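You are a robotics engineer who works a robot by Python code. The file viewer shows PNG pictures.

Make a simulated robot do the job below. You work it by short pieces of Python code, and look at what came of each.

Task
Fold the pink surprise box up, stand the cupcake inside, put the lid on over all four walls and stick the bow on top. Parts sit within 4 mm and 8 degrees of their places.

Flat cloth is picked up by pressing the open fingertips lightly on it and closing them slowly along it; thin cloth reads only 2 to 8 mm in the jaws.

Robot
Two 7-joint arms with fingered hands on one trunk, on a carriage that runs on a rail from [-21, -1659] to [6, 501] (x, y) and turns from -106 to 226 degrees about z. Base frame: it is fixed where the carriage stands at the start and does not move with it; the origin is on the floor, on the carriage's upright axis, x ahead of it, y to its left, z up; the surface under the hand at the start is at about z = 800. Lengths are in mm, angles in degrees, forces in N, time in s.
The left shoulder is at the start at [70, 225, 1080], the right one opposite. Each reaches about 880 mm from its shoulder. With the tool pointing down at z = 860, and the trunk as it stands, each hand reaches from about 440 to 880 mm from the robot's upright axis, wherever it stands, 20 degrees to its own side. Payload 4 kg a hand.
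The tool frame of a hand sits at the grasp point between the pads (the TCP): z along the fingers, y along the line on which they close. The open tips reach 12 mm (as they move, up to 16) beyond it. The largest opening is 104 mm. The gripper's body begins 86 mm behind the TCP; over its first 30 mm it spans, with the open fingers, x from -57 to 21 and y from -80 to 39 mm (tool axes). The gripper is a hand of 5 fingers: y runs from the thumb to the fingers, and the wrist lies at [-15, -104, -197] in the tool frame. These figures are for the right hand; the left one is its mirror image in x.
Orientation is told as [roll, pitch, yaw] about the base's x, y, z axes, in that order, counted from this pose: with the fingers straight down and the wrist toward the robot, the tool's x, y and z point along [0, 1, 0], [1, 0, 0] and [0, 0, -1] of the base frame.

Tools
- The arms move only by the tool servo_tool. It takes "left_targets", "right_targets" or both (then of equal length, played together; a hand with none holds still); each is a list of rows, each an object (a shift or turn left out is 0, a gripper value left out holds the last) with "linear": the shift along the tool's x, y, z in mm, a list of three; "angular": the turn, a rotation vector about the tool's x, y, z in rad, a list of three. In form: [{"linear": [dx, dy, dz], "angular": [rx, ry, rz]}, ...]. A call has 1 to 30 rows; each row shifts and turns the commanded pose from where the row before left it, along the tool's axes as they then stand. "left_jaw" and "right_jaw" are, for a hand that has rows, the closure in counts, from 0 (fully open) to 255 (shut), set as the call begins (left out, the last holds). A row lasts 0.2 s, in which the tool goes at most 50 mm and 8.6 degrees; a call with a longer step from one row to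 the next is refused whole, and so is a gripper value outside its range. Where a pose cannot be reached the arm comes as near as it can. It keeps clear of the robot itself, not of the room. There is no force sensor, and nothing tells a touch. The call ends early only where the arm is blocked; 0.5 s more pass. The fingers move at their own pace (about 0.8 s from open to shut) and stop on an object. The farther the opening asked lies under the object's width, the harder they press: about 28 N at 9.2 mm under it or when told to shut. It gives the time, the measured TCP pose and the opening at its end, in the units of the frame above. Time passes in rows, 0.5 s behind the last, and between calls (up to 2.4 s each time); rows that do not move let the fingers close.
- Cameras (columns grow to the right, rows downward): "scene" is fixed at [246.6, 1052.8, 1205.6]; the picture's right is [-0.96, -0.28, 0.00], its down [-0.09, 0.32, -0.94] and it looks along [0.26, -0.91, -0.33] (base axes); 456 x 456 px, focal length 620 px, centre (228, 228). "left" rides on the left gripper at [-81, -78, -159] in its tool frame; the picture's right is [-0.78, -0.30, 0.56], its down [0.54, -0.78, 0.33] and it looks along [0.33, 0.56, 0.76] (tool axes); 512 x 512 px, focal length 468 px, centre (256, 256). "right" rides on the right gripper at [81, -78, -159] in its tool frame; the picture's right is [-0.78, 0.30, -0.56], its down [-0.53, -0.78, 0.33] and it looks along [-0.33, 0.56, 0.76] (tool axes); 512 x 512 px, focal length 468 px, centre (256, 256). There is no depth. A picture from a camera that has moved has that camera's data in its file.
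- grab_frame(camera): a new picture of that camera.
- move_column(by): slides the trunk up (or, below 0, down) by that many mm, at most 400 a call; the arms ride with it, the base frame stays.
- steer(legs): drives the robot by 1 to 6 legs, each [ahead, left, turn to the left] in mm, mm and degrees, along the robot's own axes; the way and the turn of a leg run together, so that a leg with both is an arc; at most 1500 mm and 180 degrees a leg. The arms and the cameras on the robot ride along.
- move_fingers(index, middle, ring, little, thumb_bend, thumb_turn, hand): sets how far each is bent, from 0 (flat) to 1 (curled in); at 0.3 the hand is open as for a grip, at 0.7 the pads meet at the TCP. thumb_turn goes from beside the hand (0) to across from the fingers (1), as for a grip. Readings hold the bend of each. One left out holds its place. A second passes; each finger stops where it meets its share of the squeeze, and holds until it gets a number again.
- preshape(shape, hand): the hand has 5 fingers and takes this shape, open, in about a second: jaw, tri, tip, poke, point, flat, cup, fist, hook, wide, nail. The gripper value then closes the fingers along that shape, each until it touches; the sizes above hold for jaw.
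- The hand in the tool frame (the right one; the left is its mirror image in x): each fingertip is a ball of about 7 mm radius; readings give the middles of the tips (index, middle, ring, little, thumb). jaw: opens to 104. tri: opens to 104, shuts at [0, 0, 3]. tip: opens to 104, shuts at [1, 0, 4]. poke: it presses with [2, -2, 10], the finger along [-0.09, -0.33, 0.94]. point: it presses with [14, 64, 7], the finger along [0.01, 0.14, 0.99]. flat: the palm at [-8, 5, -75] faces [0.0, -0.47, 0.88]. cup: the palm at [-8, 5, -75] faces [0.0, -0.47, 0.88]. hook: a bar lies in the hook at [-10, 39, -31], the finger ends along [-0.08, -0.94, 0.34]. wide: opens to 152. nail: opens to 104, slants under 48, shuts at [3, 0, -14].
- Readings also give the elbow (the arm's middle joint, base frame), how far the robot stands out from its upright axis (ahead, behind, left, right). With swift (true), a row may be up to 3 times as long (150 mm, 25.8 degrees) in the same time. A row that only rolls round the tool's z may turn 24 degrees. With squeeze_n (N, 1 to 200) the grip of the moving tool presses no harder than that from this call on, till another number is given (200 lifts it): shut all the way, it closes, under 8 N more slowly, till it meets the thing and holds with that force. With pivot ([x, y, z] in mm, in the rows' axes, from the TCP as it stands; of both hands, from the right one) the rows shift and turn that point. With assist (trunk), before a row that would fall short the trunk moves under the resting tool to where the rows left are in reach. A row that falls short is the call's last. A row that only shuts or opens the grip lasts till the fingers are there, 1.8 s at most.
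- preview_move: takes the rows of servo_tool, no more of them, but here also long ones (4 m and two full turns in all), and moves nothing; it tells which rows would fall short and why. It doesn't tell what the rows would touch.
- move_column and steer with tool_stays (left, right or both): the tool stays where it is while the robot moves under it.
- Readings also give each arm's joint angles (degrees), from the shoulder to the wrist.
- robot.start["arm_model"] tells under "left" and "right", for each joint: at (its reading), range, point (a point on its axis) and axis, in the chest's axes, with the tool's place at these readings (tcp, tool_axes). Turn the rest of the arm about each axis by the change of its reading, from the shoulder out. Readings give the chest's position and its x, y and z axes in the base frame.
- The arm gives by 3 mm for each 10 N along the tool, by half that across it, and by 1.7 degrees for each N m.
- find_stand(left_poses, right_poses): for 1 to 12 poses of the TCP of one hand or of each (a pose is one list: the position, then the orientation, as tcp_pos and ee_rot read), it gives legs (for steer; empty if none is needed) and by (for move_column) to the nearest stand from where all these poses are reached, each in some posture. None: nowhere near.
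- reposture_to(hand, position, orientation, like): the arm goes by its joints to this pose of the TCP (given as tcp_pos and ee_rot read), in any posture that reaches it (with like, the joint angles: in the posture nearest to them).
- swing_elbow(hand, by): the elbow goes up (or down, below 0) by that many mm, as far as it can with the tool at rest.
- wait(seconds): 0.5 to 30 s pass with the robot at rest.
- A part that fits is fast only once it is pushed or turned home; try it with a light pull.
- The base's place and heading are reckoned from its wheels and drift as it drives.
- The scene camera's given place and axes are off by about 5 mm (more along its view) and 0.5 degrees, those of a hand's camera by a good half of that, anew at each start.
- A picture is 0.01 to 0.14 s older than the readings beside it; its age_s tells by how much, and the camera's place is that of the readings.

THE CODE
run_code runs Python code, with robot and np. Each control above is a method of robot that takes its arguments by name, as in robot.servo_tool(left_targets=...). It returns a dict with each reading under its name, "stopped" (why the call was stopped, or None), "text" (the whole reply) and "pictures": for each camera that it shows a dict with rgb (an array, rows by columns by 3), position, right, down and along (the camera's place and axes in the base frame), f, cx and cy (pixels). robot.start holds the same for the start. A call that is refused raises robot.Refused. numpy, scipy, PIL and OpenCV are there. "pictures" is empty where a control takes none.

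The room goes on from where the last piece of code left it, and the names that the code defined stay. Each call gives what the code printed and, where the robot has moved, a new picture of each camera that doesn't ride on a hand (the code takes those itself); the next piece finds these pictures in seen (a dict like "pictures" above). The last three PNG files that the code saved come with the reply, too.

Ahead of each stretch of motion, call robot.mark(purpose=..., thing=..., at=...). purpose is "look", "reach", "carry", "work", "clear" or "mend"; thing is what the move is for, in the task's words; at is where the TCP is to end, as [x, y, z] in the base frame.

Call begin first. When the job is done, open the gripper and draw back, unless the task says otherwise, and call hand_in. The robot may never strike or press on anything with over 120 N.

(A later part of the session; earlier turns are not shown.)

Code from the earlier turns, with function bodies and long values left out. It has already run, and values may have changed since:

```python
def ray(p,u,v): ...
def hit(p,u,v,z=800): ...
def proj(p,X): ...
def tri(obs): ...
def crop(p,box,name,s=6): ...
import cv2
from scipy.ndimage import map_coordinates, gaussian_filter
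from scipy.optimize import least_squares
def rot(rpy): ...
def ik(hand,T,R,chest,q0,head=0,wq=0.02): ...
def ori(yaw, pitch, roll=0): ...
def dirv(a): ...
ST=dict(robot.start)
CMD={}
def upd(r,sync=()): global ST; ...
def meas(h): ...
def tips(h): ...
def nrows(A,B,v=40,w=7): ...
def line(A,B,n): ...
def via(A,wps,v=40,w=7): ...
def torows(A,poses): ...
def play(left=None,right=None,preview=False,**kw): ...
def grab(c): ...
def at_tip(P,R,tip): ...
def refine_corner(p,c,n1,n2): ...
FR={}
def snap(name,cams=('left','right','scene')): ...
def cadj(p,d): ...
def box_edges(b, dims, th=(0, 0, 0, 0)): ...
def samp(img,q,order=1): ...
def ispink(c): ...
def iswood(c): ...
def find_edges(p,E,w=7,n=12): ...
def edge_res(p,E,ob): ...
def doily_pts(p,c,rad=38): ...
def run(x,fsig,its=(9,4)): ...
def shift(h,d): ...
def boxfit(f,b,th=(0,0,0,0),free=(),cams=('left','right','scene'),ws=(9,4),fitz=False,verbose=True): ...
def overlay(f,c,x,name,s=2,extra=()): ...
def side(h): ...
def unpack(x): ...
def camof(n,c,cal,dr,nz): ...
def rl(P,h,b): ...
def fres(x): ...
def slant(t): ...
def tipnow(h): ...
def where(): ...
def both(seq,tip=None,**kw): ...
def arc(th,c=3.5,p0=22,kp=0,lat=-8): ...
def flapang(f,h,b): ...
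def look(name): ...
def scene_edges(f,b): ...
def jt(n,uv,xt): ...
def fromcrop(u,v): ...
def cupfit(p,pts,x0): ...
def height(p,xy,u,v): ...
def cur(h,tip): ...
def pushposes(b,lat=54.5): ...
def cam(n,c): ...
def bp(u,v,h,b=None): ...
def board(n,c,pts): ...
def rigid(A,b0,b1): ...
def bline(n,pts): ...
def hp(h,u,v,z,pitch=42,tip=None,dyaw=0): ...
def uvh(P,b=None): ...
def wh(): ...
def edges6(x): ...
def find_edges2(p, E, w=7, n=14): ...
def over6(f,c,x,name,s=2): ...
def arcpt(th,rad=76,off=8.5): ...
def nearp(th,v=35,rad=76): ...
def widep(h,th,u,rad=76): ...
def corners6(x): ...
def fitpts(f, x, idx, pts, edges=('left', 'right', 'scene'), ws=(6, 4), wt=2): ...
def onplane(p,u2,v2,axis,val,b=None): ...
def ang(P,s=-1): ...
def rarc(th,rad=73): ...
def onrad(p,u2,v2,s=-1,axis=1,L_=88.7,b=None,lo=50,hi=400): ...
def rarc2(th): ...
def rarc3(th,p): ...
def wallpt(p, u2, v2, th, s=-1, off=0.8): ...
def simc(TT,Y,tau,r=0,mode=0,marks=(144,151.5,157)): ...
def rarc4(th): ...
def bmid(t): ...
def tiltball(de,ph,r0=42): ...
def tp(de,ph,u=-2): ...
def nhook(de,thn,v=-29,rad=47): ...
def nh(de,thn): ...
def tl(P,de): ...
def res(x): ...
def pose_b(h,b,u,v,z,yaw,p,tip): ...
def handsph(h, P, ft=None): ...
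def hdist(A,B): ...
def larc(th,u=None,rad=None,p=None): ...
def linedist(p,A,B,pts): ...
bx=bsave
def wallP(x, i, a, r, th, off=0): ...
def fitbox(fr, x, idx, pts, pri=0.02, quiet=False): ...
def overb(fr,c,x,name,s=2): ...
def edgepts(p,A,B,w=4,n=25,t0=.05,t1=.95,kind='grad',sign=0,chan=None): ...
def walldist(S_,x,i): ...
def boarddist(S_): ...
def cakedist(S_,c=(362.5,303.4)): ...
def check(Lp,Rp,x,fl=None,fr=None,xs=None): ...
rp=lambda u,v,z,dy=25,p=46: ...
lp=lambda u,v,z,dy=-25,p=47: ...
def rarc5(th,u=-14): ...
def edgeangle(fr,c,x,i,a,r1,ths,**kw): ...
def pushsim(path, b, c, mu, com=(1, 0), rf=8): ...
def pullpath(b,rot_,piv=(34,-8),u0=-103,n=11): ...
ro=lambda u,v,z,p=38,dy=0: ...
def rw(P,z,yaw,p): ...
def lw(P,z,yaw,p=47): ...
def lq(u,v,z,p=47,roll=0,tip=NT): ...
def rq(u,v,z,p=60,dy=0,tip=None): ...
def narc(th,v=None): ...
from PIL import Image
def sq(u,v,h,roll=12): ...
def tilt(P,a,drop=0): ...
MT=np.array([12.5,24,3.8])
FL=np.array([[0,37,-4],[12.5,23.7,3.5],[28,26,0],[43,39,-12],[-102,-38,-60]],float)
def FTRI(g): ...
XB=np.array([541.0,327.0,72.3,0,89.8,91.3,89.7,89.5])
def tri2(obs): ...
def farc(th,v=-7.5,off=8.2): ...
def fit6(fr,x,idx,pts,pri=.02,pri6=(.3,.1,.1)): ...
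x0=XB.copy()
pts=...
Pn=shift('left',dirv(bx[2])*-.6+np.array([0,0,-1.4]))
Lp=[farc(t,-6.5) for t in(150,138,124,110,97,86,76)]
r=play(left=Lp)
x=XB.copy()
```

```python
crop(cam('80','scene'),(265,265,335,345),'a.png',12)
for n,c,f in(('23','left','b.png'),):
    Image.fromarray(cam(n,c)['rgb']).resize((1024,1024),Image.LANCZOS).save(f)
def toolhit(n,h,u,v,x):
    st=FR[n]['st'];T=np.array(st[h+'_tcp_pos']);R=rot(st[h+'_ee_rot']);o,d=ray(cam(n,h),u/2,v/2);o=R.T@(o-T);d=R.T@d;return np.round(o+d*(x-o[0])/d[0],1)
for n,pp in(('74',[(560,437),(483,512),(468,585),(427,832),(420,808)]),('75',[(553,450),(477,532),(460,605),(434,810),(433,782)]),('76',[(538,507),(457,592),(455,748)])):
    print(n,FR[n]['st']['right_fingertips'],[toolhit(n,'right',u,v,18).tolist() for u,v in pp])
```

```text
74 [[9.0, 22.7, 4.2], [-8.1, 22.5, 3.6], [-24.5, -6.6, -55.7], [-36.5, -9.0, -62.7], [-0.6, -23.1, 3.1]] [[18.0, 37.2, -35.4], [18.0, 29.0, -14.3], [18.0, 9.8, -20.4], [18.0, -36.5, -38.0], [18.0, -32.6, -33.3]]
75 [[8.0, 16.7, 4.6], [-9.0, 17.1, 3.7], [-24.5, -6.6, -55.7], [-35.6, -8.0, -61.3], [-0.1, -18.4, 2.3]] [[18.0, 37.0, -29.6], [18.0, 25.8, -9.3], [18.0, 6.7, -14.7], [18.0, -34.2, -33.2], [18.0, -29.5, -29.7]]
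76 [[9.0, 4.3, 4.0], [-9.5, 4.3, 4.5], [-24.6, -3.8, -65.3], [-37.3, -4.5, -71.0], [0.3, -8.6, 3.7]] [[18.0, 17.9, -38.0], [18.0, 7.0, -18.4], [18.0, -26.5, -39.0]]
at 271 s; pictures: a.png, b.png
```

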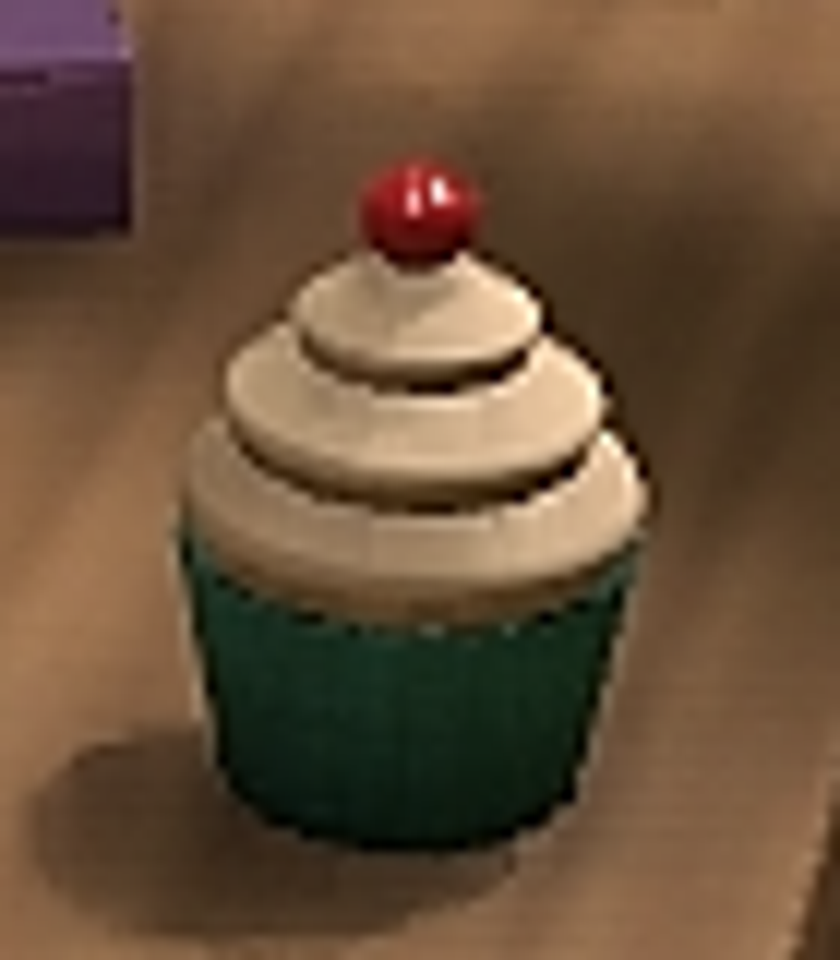

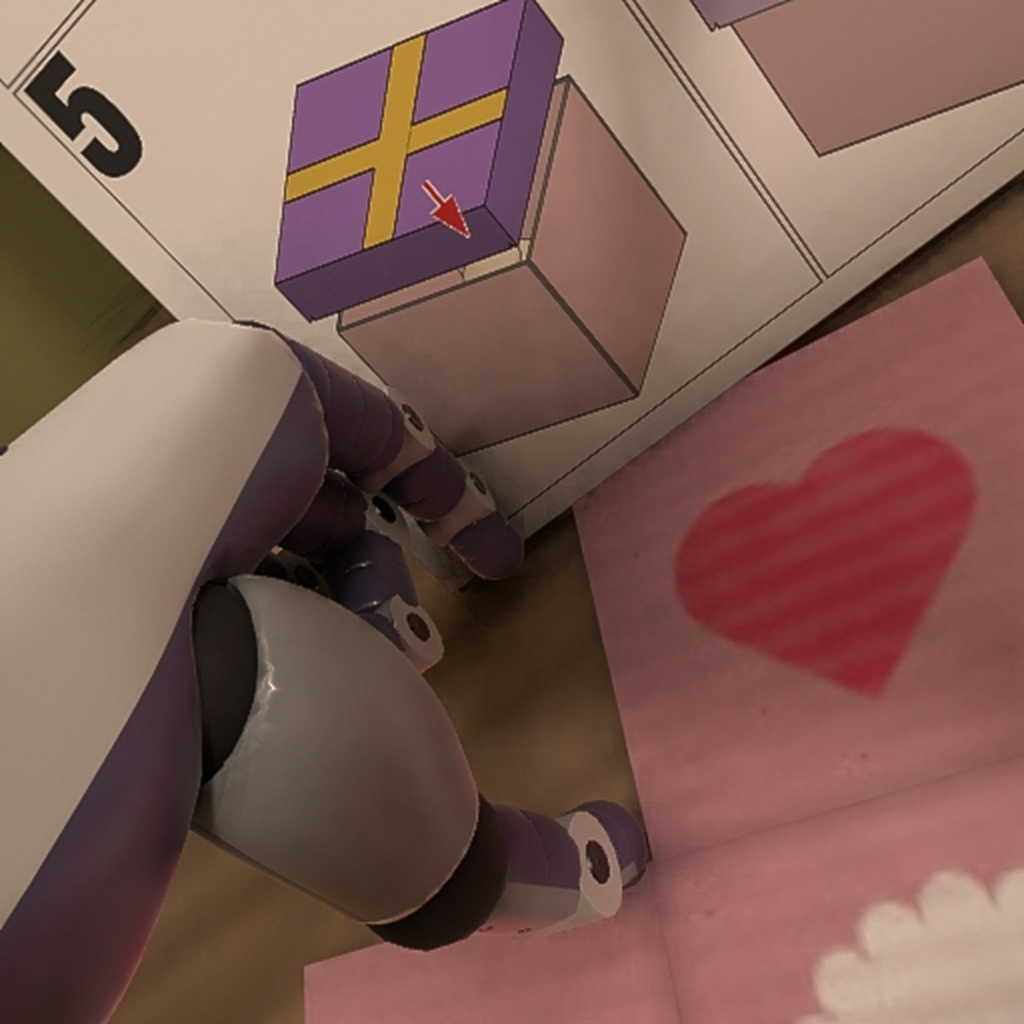

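```python
x0=XB.copy();x0[3]=92
pts=[('right',3,50,'top',0,383,178),('right',1,-50,'top',0,136,486),('right',1,-50,0,-.75,102,644),('right',1,50,0,-.75,441,829),('right',3,50,.75,.75,297,382),('right',0,-48.5,'top',0,389,187),('right',0,48.5,'top',0,156,488),
('left',1,-50,'top',0,309,860),('left',3,-50,'top',0,940,968),('left',2,48.5,'top',0,925,962),('left',0,48.5,'top',0,324,863)]
x=fitbox('80',x0,[0,1,2,3,4,5,6],pts);XB=x.copy();bx[:3]=XB[:3]
q0=np.array(ST['right_joint angles']);ch=np.array(ST['chest position'])
for dz in(0,100,200):
    for nm,T,yw in(('cake',(362.5,303.4,829),24),('cake',(362.5,303.4,829),50),('cakeup',(362.5,303.4,930),24),('box',(541,322,830),24),('boxup',(541,322,935),24),('lid',(492,134,810),20),('lidon',(541,322,900),-21),('lidon',(541,322,900),69),('bow',(340,-45,810),0)):
        q,e,el=ik('right',T,ori(yw,0),ch+[0,0,dz],q0);print(dz,nm,yw,np.round(q),round(e,1),np.round(el))
```

```text
[541.23 322.54  68.41  91.31  89.3   91.31  89.22  89.5 ] [ 0.5 -1.   1.8  0.1  1.3 -0.   1.  -0.6 -1.8  0.1  0.6  0.2  1.8 -0.9
 -2.3 -0.8 -0.7 -0.  -1.   0.8 -2.9 -0.2]
0 cake 24 [  89.   24. -121.  136. -153.   75.  -75.] 0.0 [ 390.  -26. 1146.]
0 cake 50 [  97.   30. -128.  134. -154.   49.  -97.] 0.0 [ 375.  -57. 1184.]
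0 cakeup 24 [  99.   28. -106.  141. -131.   78.  -83.] 4.5 [ 380.  -43. 1206.]
0 box 24 [  91.   23. -115.  105. -136.   52. -100.] 0.0 [ 392.  -20. 1160.]
0 boxup 24 [  97.   27. -103.  109. -123.   62. -111.] 0.0 [ 382.  -41. 1193.]
0 lid 20 [  96.   54. -127.  121. -148.   43. -103.] 0.0 [ 286. -168. 1170.]
0 lidon -21 [  91.   14. -102.  102. -126.   92.  -68.] 0.0 [ 407.   33. 1163.]
0 lidon 69 [ 107.   26. -124.  102.  -90.   25. -169.] 15.0 [ 376.  -34. 1242.]
0 bow 0 [  69.  101. -110.  138. -161.   40. -109.] 0.0 [  27. -239. 1172.]
100 cake 24 [  93.    5. -144.  124. -161.   65.  -50.] 7.8 [ 413.   82. 1262.]
100 cake 50 [  55.   39. -101.  123. -161.   54. -127.] 0.1 [ 297.  -99. 1097.]
100 cakeup 24 [  89.   24. -121.  136. -153.   75.  -75.] 0.0 [ 389.  -27. 1246.]
100 box 24 [  83.   18. -123.   95. -148.   45.  -91.] 0.0 [ 397.    8. 1209.]
100 boxup 24 [  92.   24. -115.  105. -135.   52. -101.] 0.0 [ 392.  -21. 1262.]
100 lid 20 [  71.   52. -115.  110. -161.   41. -103.] 0.0 [ 283. -158. 1182.]
100 lidon -21 [  82.   12. -109.   96. -136.   85.  -64.] 0.0 [ 405.   46. 1208.]
100 lidon 69 [ 102.   17. -137.   94.  -90.    9. -169.] 8.4 [ 398.   13. 1315.]
100 bow 0 [ -43.   58.    4.  125. -161.   42. -137.] 0.1 [ -36. -190. 1116.]
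200 cake 24 [  78.    4. -144.  107. -161.   61.  -57.] 23.6 [ 402.   89. 1274.]
200 cake 50 [  11.   30.  -59.  107. -161.   50. -169.] 3.5 [ 141.  -57. 1066.]
200 cakeup 24 [  93.    5. -144.  124. -161.   65.  -50.] 7.6 [ 413.   82. 1363.]
200 box 24 [  72.   13. -127.   80. -158.   38.  -84.] 0.0 [ 388.   39. 1245.]
200 boxup 24 [  83.   19. -123.   96. -148.   45.  -91.] 0.0 [ 397.    6. 1312.]
200 lid 20 [  20.   42.  -57.   93. -161.   40. -143.] 0.3 [ 175. -117. 1117.]
200 lidon -21 [  72.    8. -114.   85. -144.   77.  -61.] 0.0 [ 393.   67. 1250.]
200 lidon 69 [  90.   10. -144.   80. -161.   -3. -100.] 2.2 [ 410.   49. 1348.]
200 bow 0 [ -33.   40.   -2.  108. -161.   35. -157.] 0.1 [ -54. -119. 1132.]
at 271 s; pictures: none, as the robot has not moved
```

```python
CK=np.array([362.5,304.5]);YW=XB[2]-45
A=CMD['right'];B=(A[0]+[0,0,30],A[1]);C_=(np.array([420,310,915.]),ori(12,0,3));D=(np.array([CK[0],CK[1],880.]),ori(YW,0))
Rp=[A,A]+via(A,[B+(16,),C_+(25,),(np.array([372,305.5,897.]),ori(YW-1,0),25),D+(12,)],w=8)
LP=lq(140,-7,175,50,0,MT)
Lp=via(CMD['left'],[lq(95,-7,85,50,0,MT)+(15,),LP+(25,)])
print(len(Rp),len(Lp))
check(Lp,Rp,XB,FL,FTRI(70))
play(left=Lp,right=Rp,preview=True);
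```

```text
13 8
0 hh 79.5 L [23.0, 47.2, 118.4, 42.0] 82.7 197.0 R [52.8, 26.3, 7.3, 43.0] 177.6 67.2
1 hh 87.1 L [31.3, 51.5, 126.4, 48.0] 84.3 203.3 R [52.8, 26.3, 7.3, 43.0] 177.6 67.2
2 hh 95.4 L [39.6, 56.6, 134.4, 54.6] 85.8 209.9 R [52.8, 32.7, 9.3, 47.8] 185.1 75.2
3 hh 104.1 L [50.2, 65.0, 143.9, 62.6] 92.6 221.3 R [55.8, 36.9, 16.1, 52.7] 192.6 82.1
4 hh 117.1 L [64.7, 77.3, 155.3, 74.7] 99.3 233.8 R [58.8, 24.6, 15.0, 66.2] 207.0 64.9
5 hh 130.3 L [81.4, 92.1, 168.3, 89.5] 106.1 247.2 R [61.9, 14.5, 14.2, 80.3] 220.4 49.7
6 hh 144.0 L [99.3, 108.6, 182.5, 105.9] 112.9 261.5 R [66.2, 11.6, 13.8, 95.2] 234.2 37.8
7 hh 160.6 L [117.9, 126.0, 197.8, 123.3] 119.6 276.5 R [74.4, 18.6, 20.5, 111.0] 248.5 31.2
8 hh 171.8 L [117.9, 126.0, 197.8, 123.3] 119.6 276.5 R [83.1, 27.5, 29.4, 124.4] 259.5 23.5
9 hh 184.2 L [117.9, 126.0, 197.8, 123.3] 119.6 276.5 R [93.0, 40.7, 42.7, 138.3] 270.6 20.3
10 hh 197.9 L [117.9, 126.0, 197.8, 123.3] 119.6 276.5 R [105.1, 54.4, 56.5, 153.0] 281.8 25.5
11 hh 203.5 L [117.9, 126.0, 197.8, 123.3] 119.6 276.5 R [107.9, 56.8, 58.9, 156.3] 281.7 25.5
12 hh 209.5 L [117.9, 126.0, 197.8, 123.3] 119.6 276.5 R [111.4, 59.6, 61.7, 160.1] 281.6 27.6
every row is in reach
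left fingertips at the last pose, as now bent (base frame): [[617.0, 459.0, 969.0], [600.0, 449.0, 974.0], [586.0, 459.0, 976.0], [578.0, 481.0, 974.0], [709.0, 416.0, 1063.0]]
right fingertips at the last pose, as now bent (base frame): [[364.0, 314.0, 876.0], [370.0, 298.0, 876.0], [369.0, 280.0, 945.0], [373.0, 268.0, 951.0], [356.0, 301.0, 878.0]]
at 271 s; pictures: scene
```

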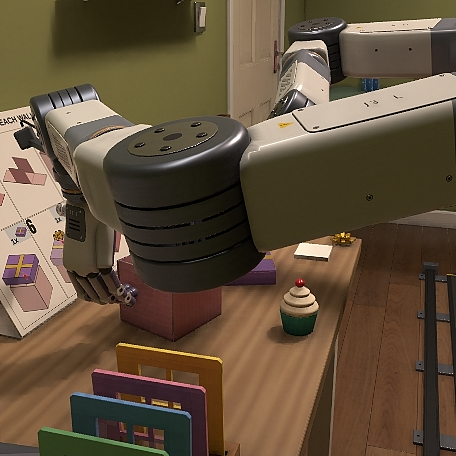

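```python
robot.mark(purpose="reach",thing="cupcake",at=[float(v) for v in D[0]])
r=play(left=Lp,right=Rp,right_jaw=83);print(wh(),ST['right_joint angles'],ST['chest position'],ST['right_fingertips'])
snap('81');overb('81','left',XB,'left.png');overb('81','right',XB,'right.png')
```

```text
left index [156.62 -20.4  169.2 ] thumb [ 149.85 -121.09  263.51] err [ 1.6  0.8 -0. ] tool [-1.7 38.1 -3.8]
right index [-45.87 135.99  75.57] thumb [-110.7   190.72   78.82] err [1.7 0.3 1.4] tool [ 8.1 41.5  5.9]
None [91.3, 26.4, -111.4, 140.0, -143.4, 79.9, -79.9] [3.1, 323.2, 1161.4] [[8.1, 41.5, 5.9], [-8.4, 41.4, 4.0], [-25.3, -6.9, -54.3], [-35.9, -8.5, -62.8], [0.5, -43.0, 2.5]]
at 274 s; pictures: scene, left.png, right.png
```

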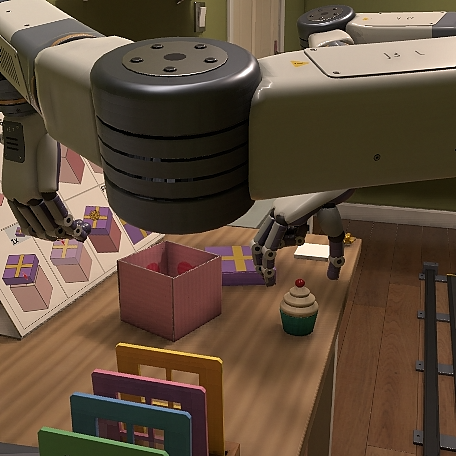

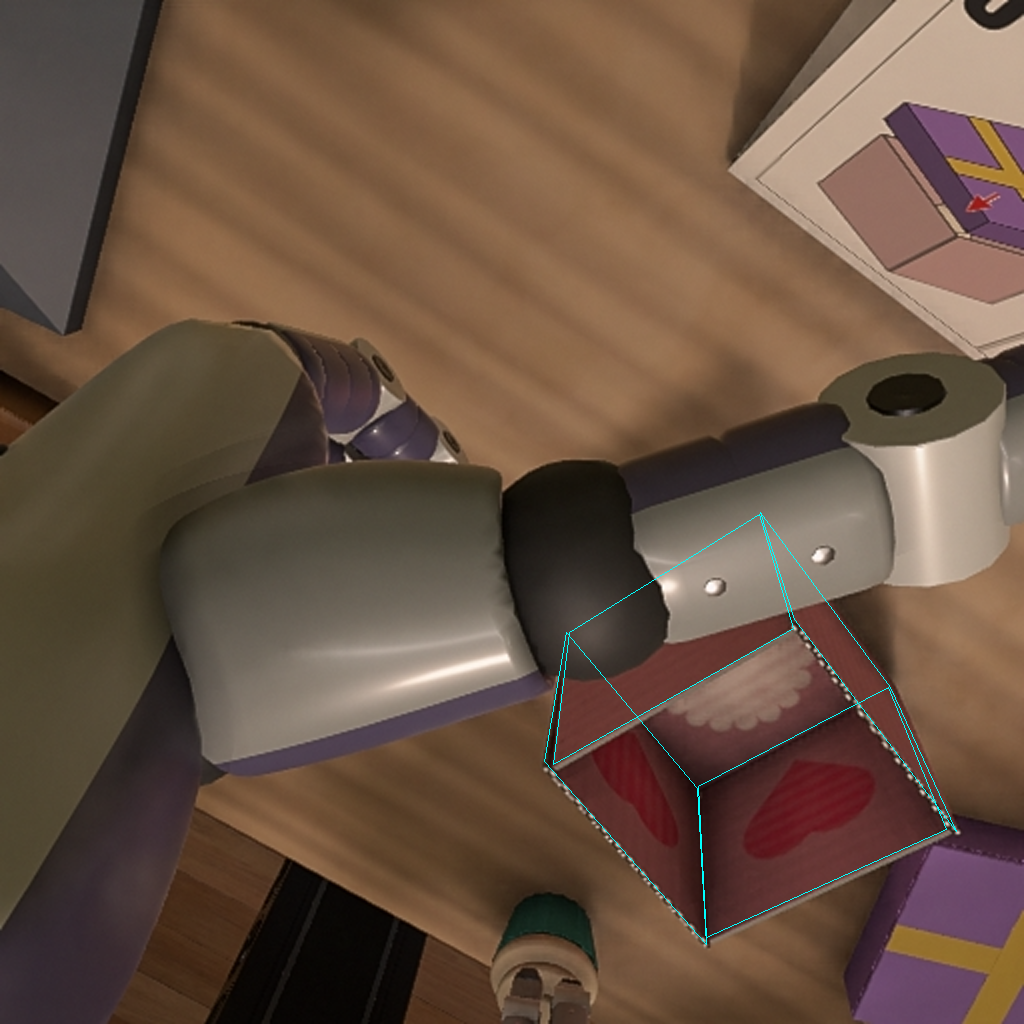

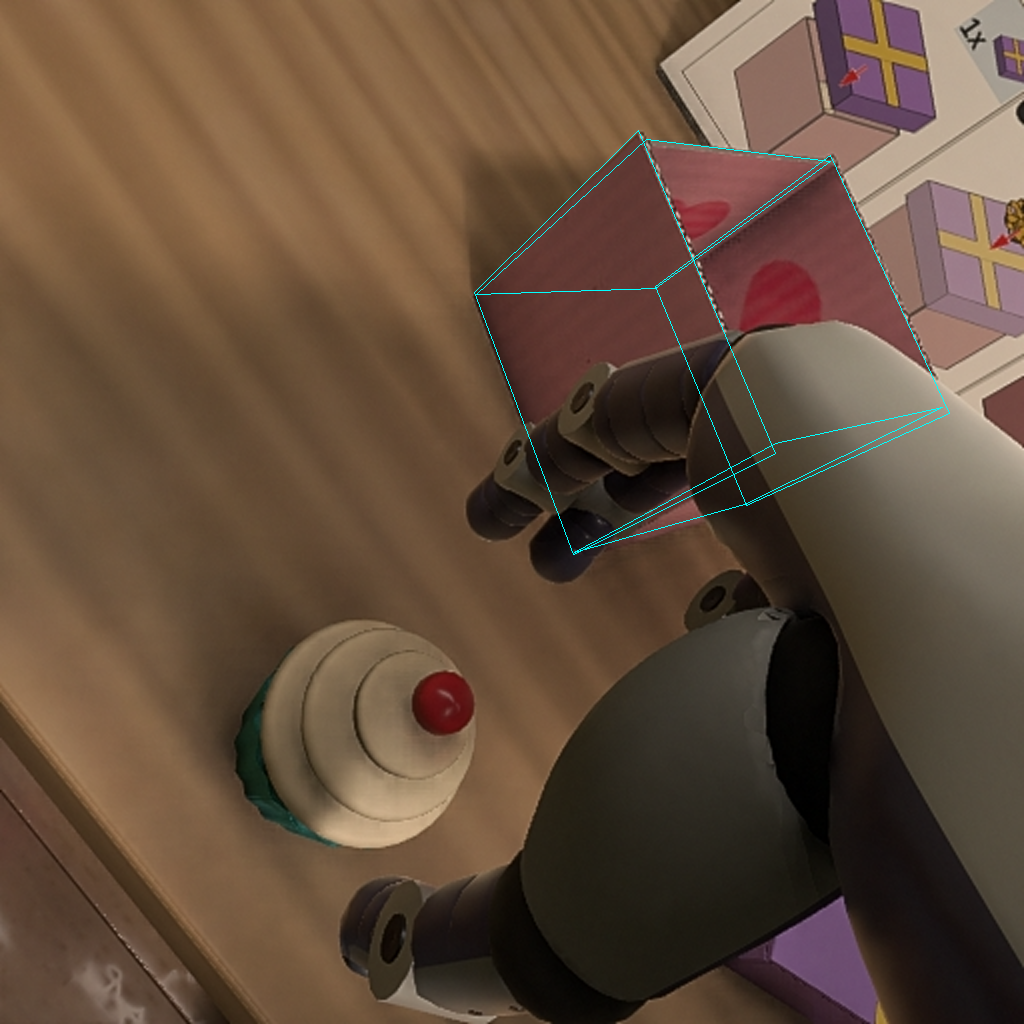

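```python
Q,e=tri([(cam('81','right'),443.3/2,703/2),(cam('81','scene'),300.08,282.58)]);print(np.round(Q,1),e)
T,R=meas('right');print('tool',np.round(R.T@(Q-T),1),T,ST['right_ee_rot'])
print(hit(cam('81','right'),443.3/2,703/2,867.5), hit(cam('81','left'),545/2,968/2,832))
crop(cam('81','scene'),(235,170,375,345),'a.png',6)
def circ(im,p,c,z,r,s=2,col=(0,255,255)):
    P=np.array([proj(p,np.array([c[0]+r*np.cos(a),c[1]+r*np.sin(a),z]))*s for a in np.linspace(0,2*np.pi,60)]);cv2.polylines(im,[np.round(P*16).astype(np.int32)],False,col,1,cv2.LINE_AA,4)
p=cam('81','right');im=cv2.resize(np.asarray(p['rgb']).astype(np.uint8),None,fx=4,fy=4,interpolation=cv2.INTER_CUBIC)
for z,r_ in((800,20.8),(832,26),(845,21),(855,13.5)): circ(im,p,Q,z,r_,4)
Image.fromarray(im[1150:1800,400:1050]).save('b.png')
```

```text
[362.1 306.6 869.5] [array([ 0.4, -0.3]), array([0.1, 0.1])]
tool [ 0.7 -0.6 11.9] [362.9 306.2 881.4] [0.0, -0.1, 23.1]
[363.09 306.2  867.5 ] [366.81 308.25 832.  ]
at 274 s; pictures: a.png, b.png
```

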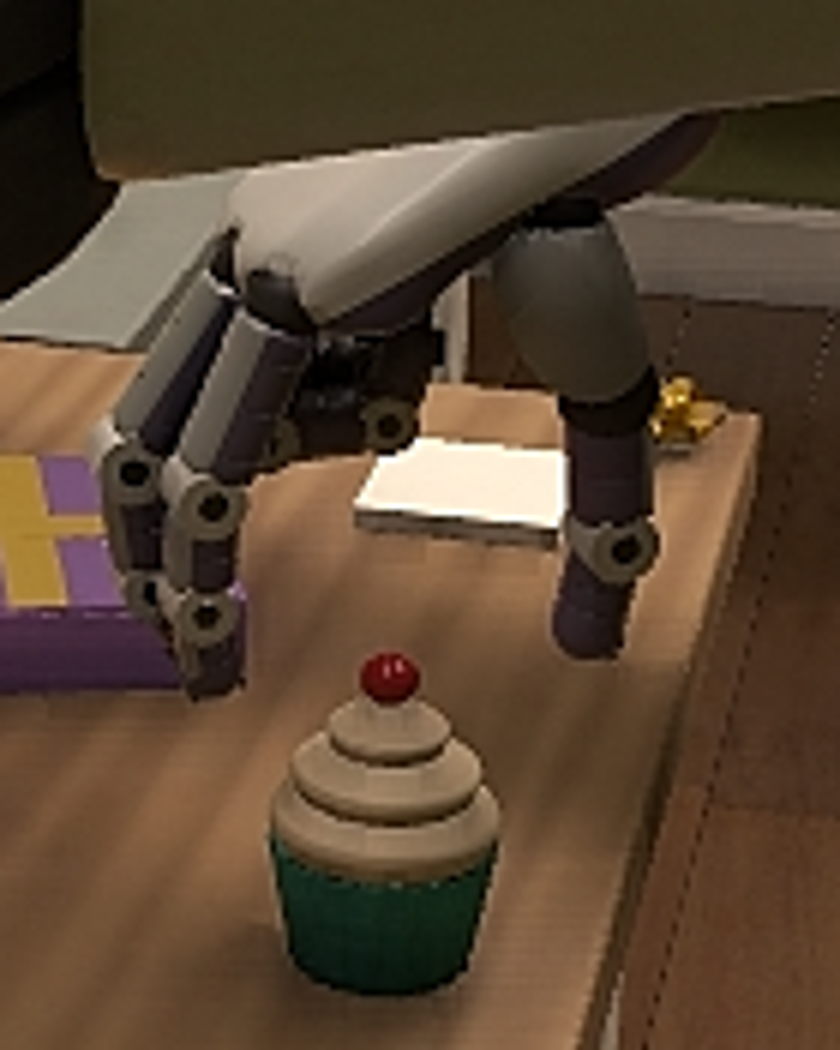

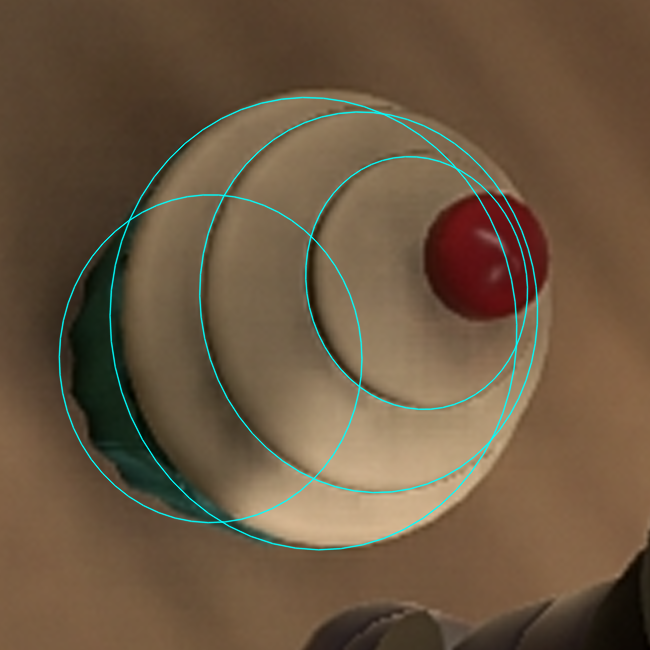

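```python
G=(np.array([362.3,305.8,831.]),ori(YW,0))
robot.mark(purpose="reach",thing="cupcake",at=[float(v) for v in G[0]])
r=play(right=via(CMD['right'],[G],v=14));print(meas('right')[0],ST['right_ee_rot'],ST['right_joint angles'])
T=meas('right')[0]
if np.hypot(T[0]-362.2,T[1]-306.5)<3:
    r=play(right=[G],right_jaw=255,squeeze_n=7);print(meas('right')[0],ST['right_fingertips'],ST['right_finger_gap'],ST['time_s'])
snap('82');crop(cam('82','scene'),(235,190,375,345),'a.png',6);overb('82','right',XB,'right.png')
```

```text
[362.8 305.8 832.7] [0.0, -0.1, 23.1] [85.1, 25.5, -116.8, 136.2, -152.8, 78.3, -78.6]
[363.1 305.7 832.7] [[9.0, 28.1, 5.0], [-9.0, 30.1, 4.5], [-25.3, -6.9, -54.3], [-35.9, -8.5, -62.8], [-0.1, -34.7, 2.9]] 45.6 276.9
at 277 s; pictures: scene, a.png, right.png
```

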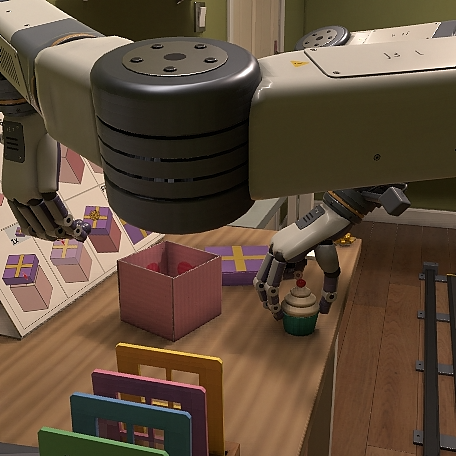

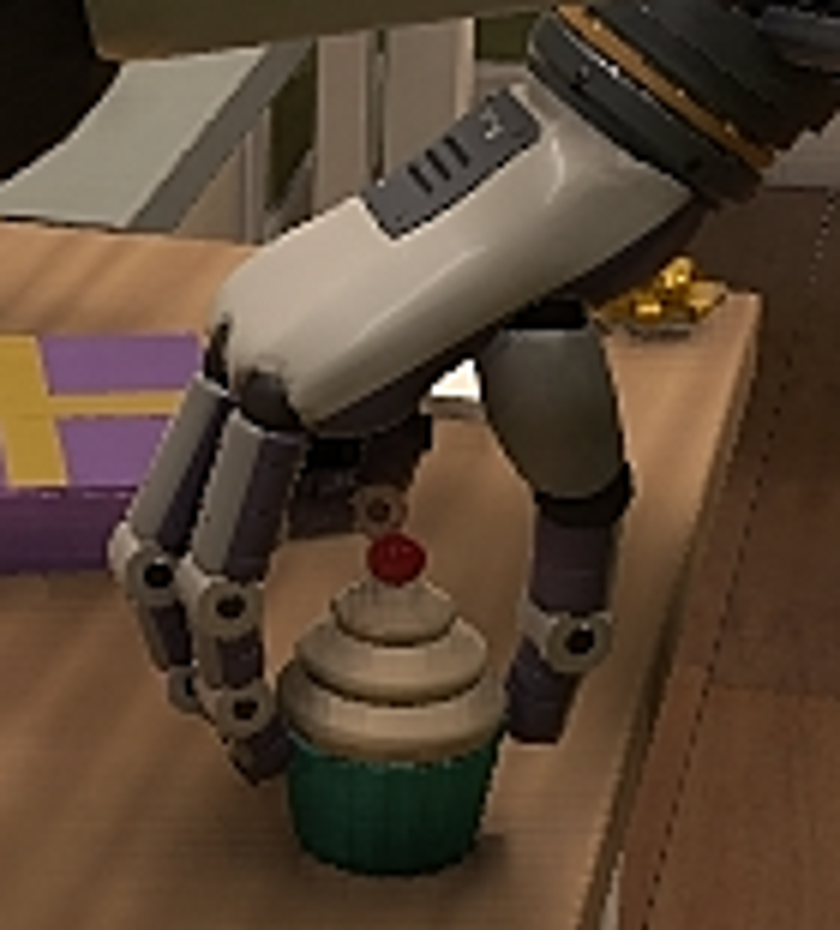

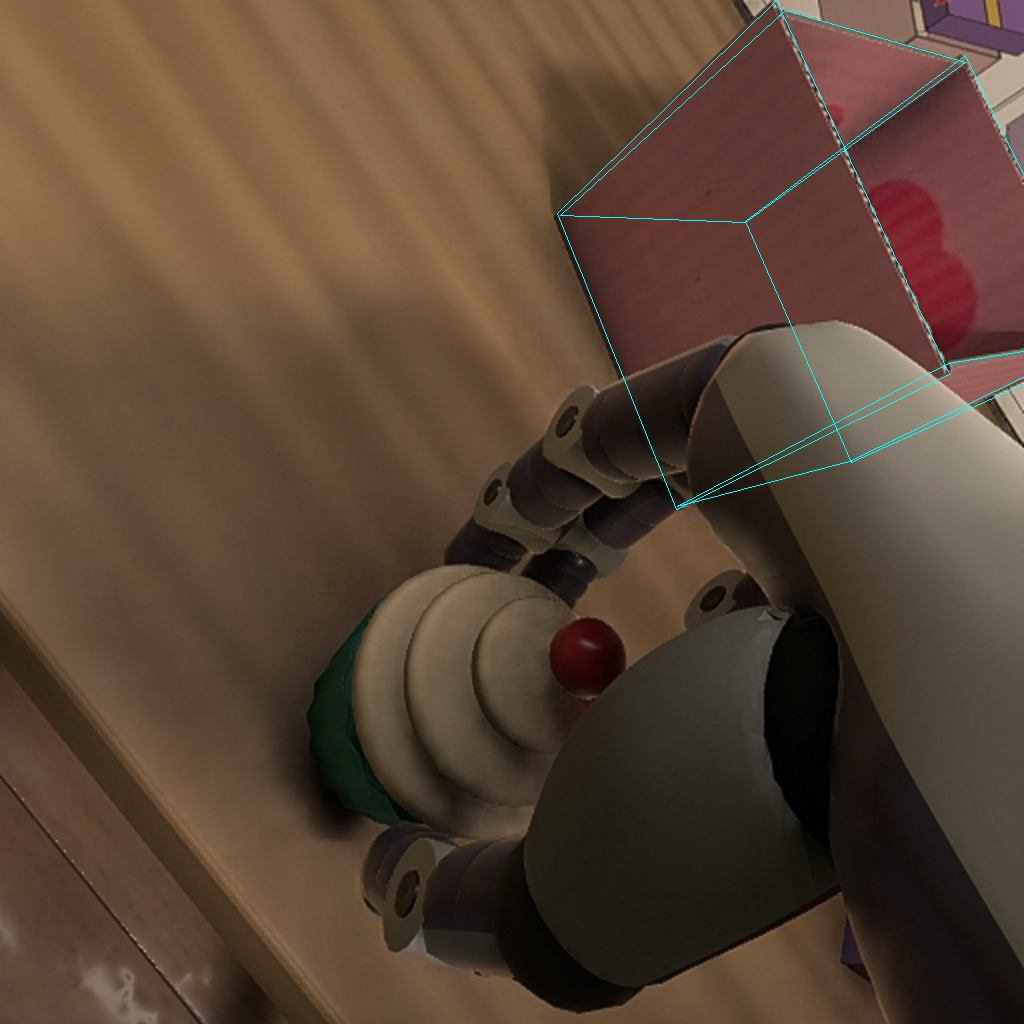

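```python
Q,e=tri([(cam('82','right'),588/2,656/2),(cam('82','scene'),301,283)]);T,R=meas('right');print(np.round(Q,1),e,np.round(R.T@(Q-T),1))
RR=ori(YW,0)
H=(np.array([XB[0],XB[1],928.]),RR)
W=[(np.array([363,306,843.]),RR,7),(np.array([372,307,878.]),RR,18),(np.array([400,310,920.]),RR,26),(np.array([445,314,940.]),RR,26),(np.array([520,320.5,940.]),RR,26),H+(13,)]
Rp=via(CMD['right'],W);print(len(Rp))
r=play(right=Rp,preview=True)
if 'every row is in reach' in r['text']:
    robot.mark(purpose="carry",thing="cupcake",at=[float(v) for v in H[0]])
    r=play(right=Rp);print(meas('right')[0],ST['right_ee_rot'],ST['right_fingertips'],ST['right_finger_gap'])
    snap('83');crop(cam('83','scene'),(100,170,240,345),'a.png',6);overb('83','right',XB,'right.png');overb('83','left',XB,'left.png')
```

```text
[360.7 308.4 869.9] [array([ 0.2, -0.1]), array([0. , 0.1])] [  3.4  -1.1 -37.2]
14
every row is in reach
right fingertips at the last pose, as now bent (base frame): [[564.0, 341.0, 923.0], [572.0, 326.0, 924.0], [545.0, 296.0, 983.0], [548.0, 285.0, 990.0], [510.0, 308.0, 925.0]]
[540.1 321.9 926.5] [0.0, -0.1, 23.1] [[8.2, 28.2, 3.8], [-8.4, 27.6, 3.8], [-25.6, -4.7, -66.4], [-36.9, -4.8, -70.9], [0.3, -31.6, 3.2]] 43.2
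at 280 s; pictures: scene, a.png, right.png, left.png
```

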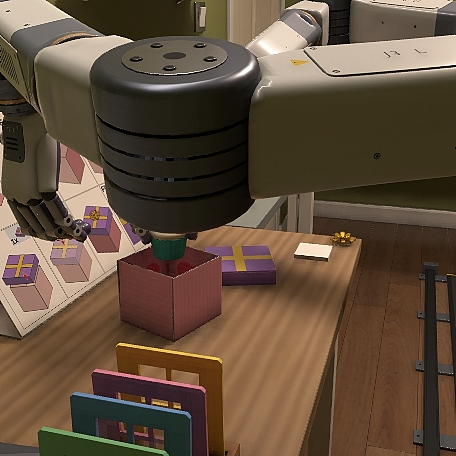

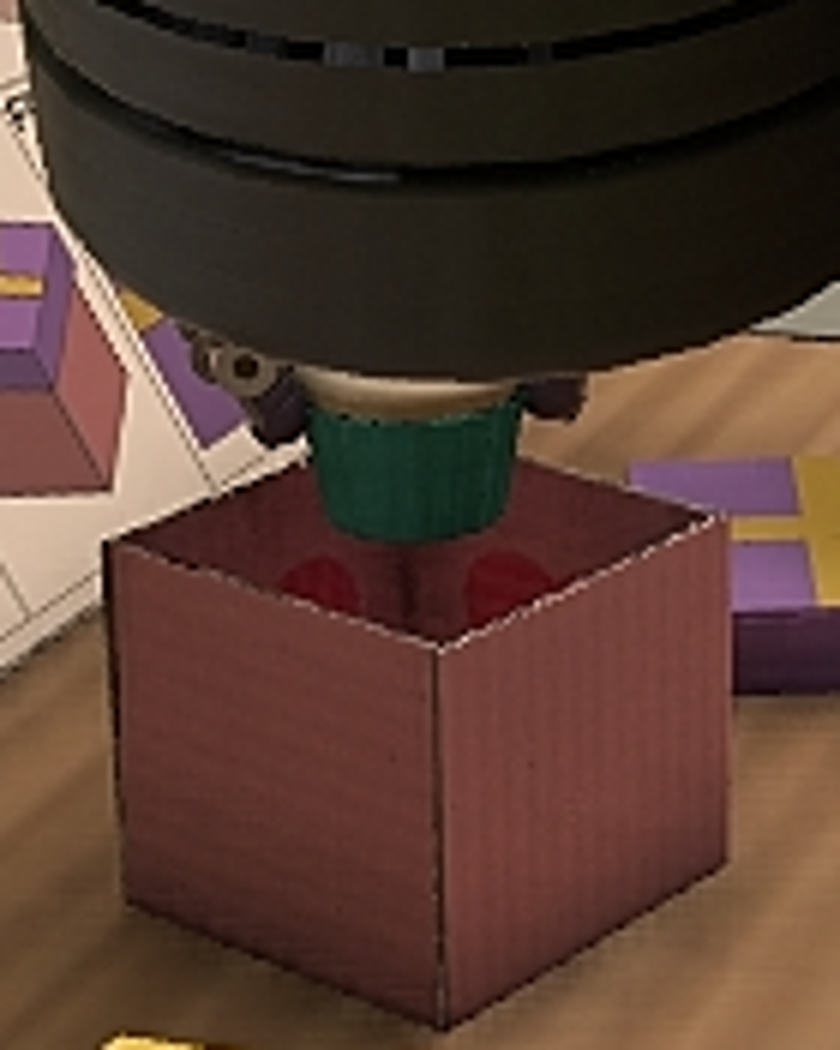

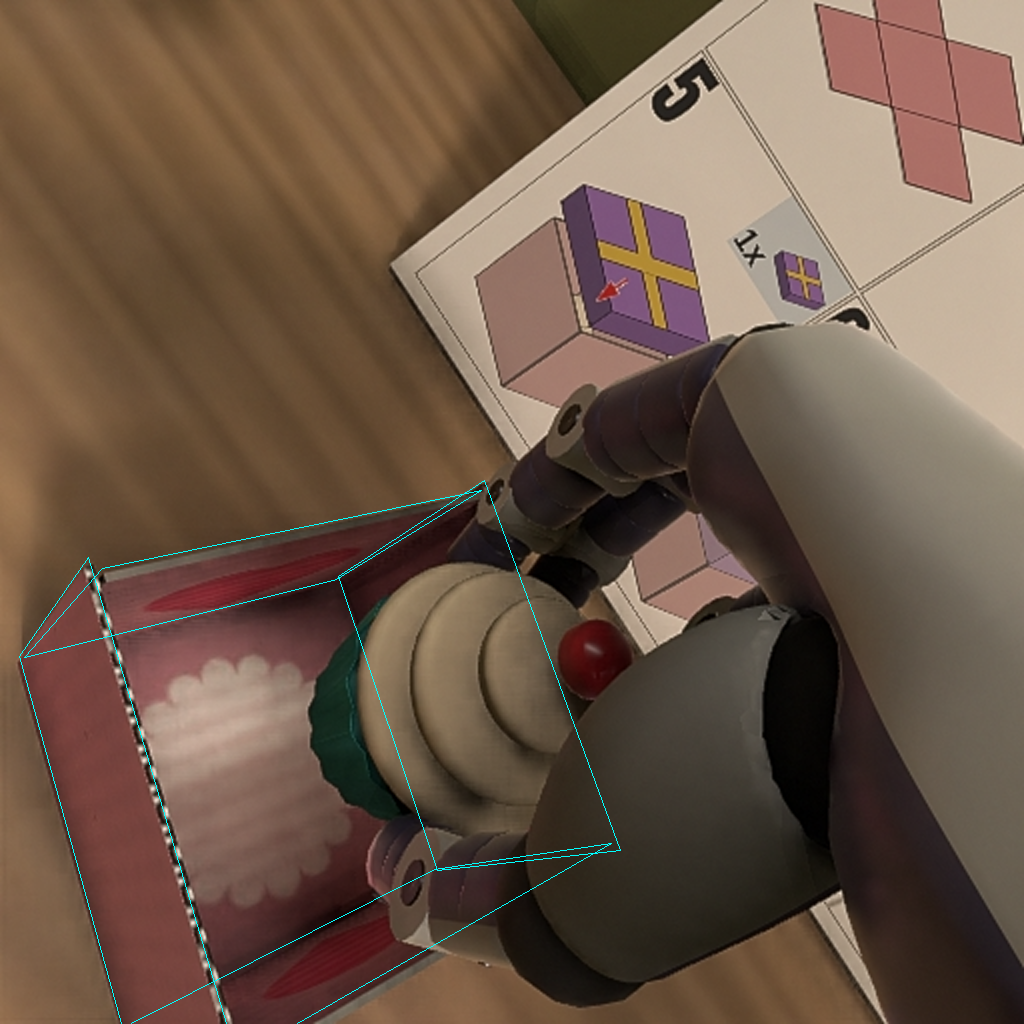

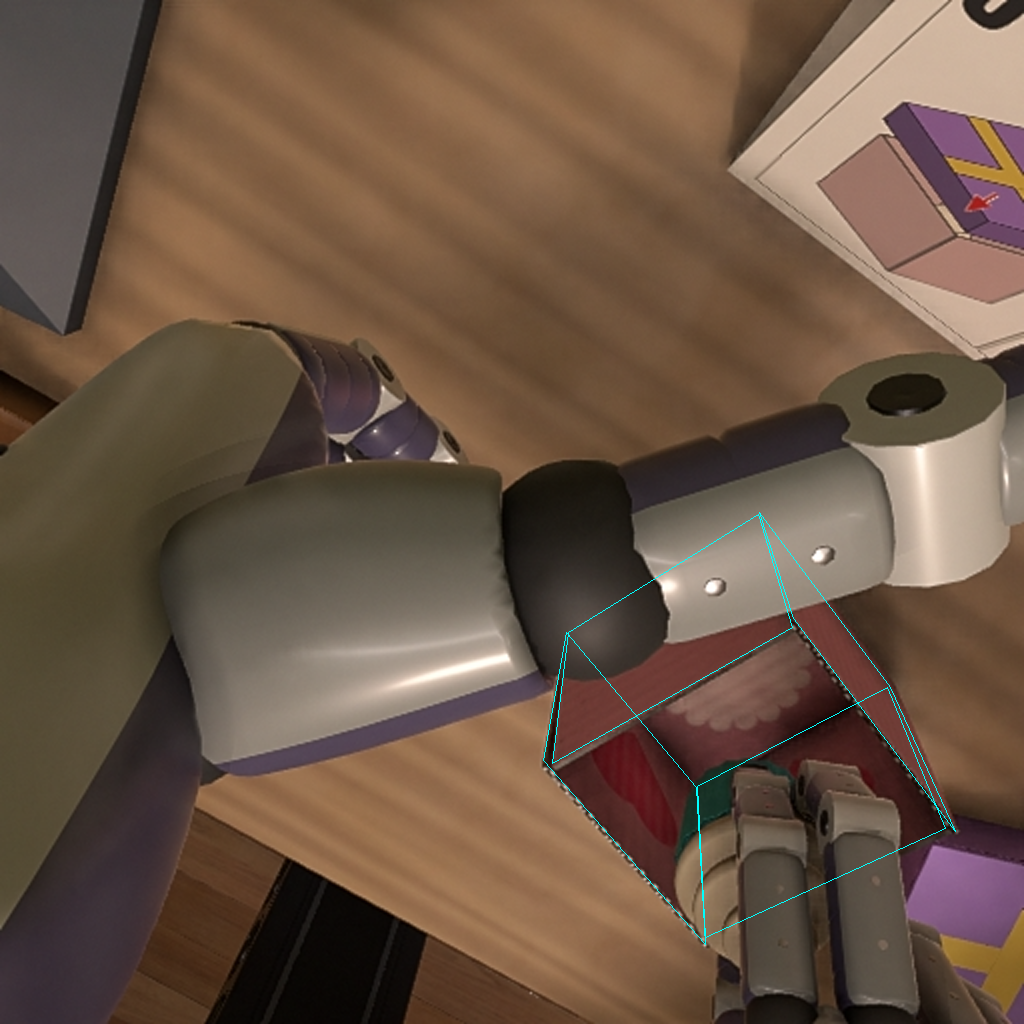

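```python
def cpts(C,n,r_,ang):
    n=np.array(n,float);n/=np.linalg.norm(n);a=np.cross([0,1,0],n);a/=np.linalg.norm(a);b=np.cross(n,a)
    return np.array([C+r_*(np.cos(t)*a+np.sin(t)*b) for t in np.radians(ang)])
def snapc(p,C,n,r_,ang,w=3,chan=(1,1,1.),sign=0):
    img=np.asarray(p['rgb'],float);out=[]
    for t in ang:
        P=cpts(C,n,r_,[t-1,t,t+1]);a,c,b=[proj(p,X) for X in P];d=(b-a)/np.linalg.norm(b-a);nr=np.array([-d[1],d[0]])
        if nr@(c-proj(p,C))<0: nr=-nr
        s=np.arange(-w,w+.01,.1);g=(sum(samp(img,c+s[:,None]*nr+j*d) for j in(-1,0,1))/3)@np.array(chan);dg=gaussian_filter(g,4,order=1);i=np.argmax(np.abs(dg) if sign==0 else dg*sign);out.append(c+s[i]*nr)
    return np.array(out)
def cres(p,C,n,r_,E):
    P=np.array([proj(p,X) for X in cpts(C,n,r_,np.arange(0,361,3))]);o=[]
    for e in E:
        A=P[:-1];B=P[1:];t=np.clip(((e-A)*(B-A)).sum(1)/((B-A)**2).sum(1),0,1);F=A+(B-A)*t[:,None];i=np.linalg.norm(F-e,axis=1).argmin();d=(B-A)[i]/np.linalg.norm((B-A)[i]);o.append(d[0]*(e-F[i])[1]-d[1]*(e-F[i])[0])
    return np.array(o)
def showpts(p,Es,box,name,s=6):
    im=cv2.resize(np.asarray(p['rgb']).astype(np.uint8),None,fx=s,fy=s,interpolation=cv2.INTER_CUBIC)
    for E in Es:
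        for e in E: cv2.circle(im,(int(e[0]*s),int(e[1]*s)),2,(0,255,255),-1)
    Image.fromarray(im[box[1]*s:box[3]*s,box[0]*s:box[2]*s]).save(name)
Z=[0,0,1.];RED=(1,-.6,0)
pr,ps=cam('81','right'),cam('81','scene');C0=np.array([362.1,306.6,800.])
Er=snapc(pr,C0,Z,19.5,np.arange(100,201,5),3,RED,1);Es=snapc(ps,C0,Z,19.5,np.arange(35,166,8),2,RED,1)
f=least_squares(lambda y:np.r_[cres(pr,np.array([y[0],y[1],800]),Z,y[2],Er),cres(ps,np.array([y[0],y[1],800]),Z,y[2],Es)],[362,306,19.5]);print(f.x,f.fun.std());RB=f.x[2]
f=least_squares(lambda y:np.r_[cres(pr,y[:3],Z,y[3],Er),cres(ps,y[:3],Z,y[3],Es)],[362,306,800,19.5]);print(f.x,f.fun.std())
showpts(pr,[Er],(105,300,250,435),'a.png')
pr,ps=cam('83','right'),cam('83','scene');C1=np.array([540.,323,895.5])
Er=snapc(pr,C1,Z,RB,np.arange(100,191,5),5,RED,1);Es=snapc(ps,C1,Z,RB,np.arange(45,176,8),3,RED,1)
f=least_squares(lambda y:np.r_[cres(pr,y,Z,RB,Er),cres(ps,y,Z,RB,Es)],C1);print(f.x,f.fun.std());CB=f.x
showpts(pr,[Er],(140,270,330,430),'b.png');showpts(ps,[Es],(135,220,205,275),'c.png',12)
o,d=ray(pr,597.5/2,658/2);ts=np.linspace(100,220,1200);ds=np.abs(np.linalg.norm(o+ts[:,None]*d-CB,axis=1)-69.5);t=ts[ds.argmin()];print('cherry',o+t*d,(o+t*d-CB))
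```

```text
[362.67 306.41  19.91] 0.40872492256895243
[362.78 306.36 800.47  20.18] 0.3848054815199922
[540.77 321.68 894.46] 0.45590630858446046
cherry [540.55 320.37 963.95] [-0.22 -1.31 69.49]
at 280 s; pictures: a.png, b.png, c.png
```

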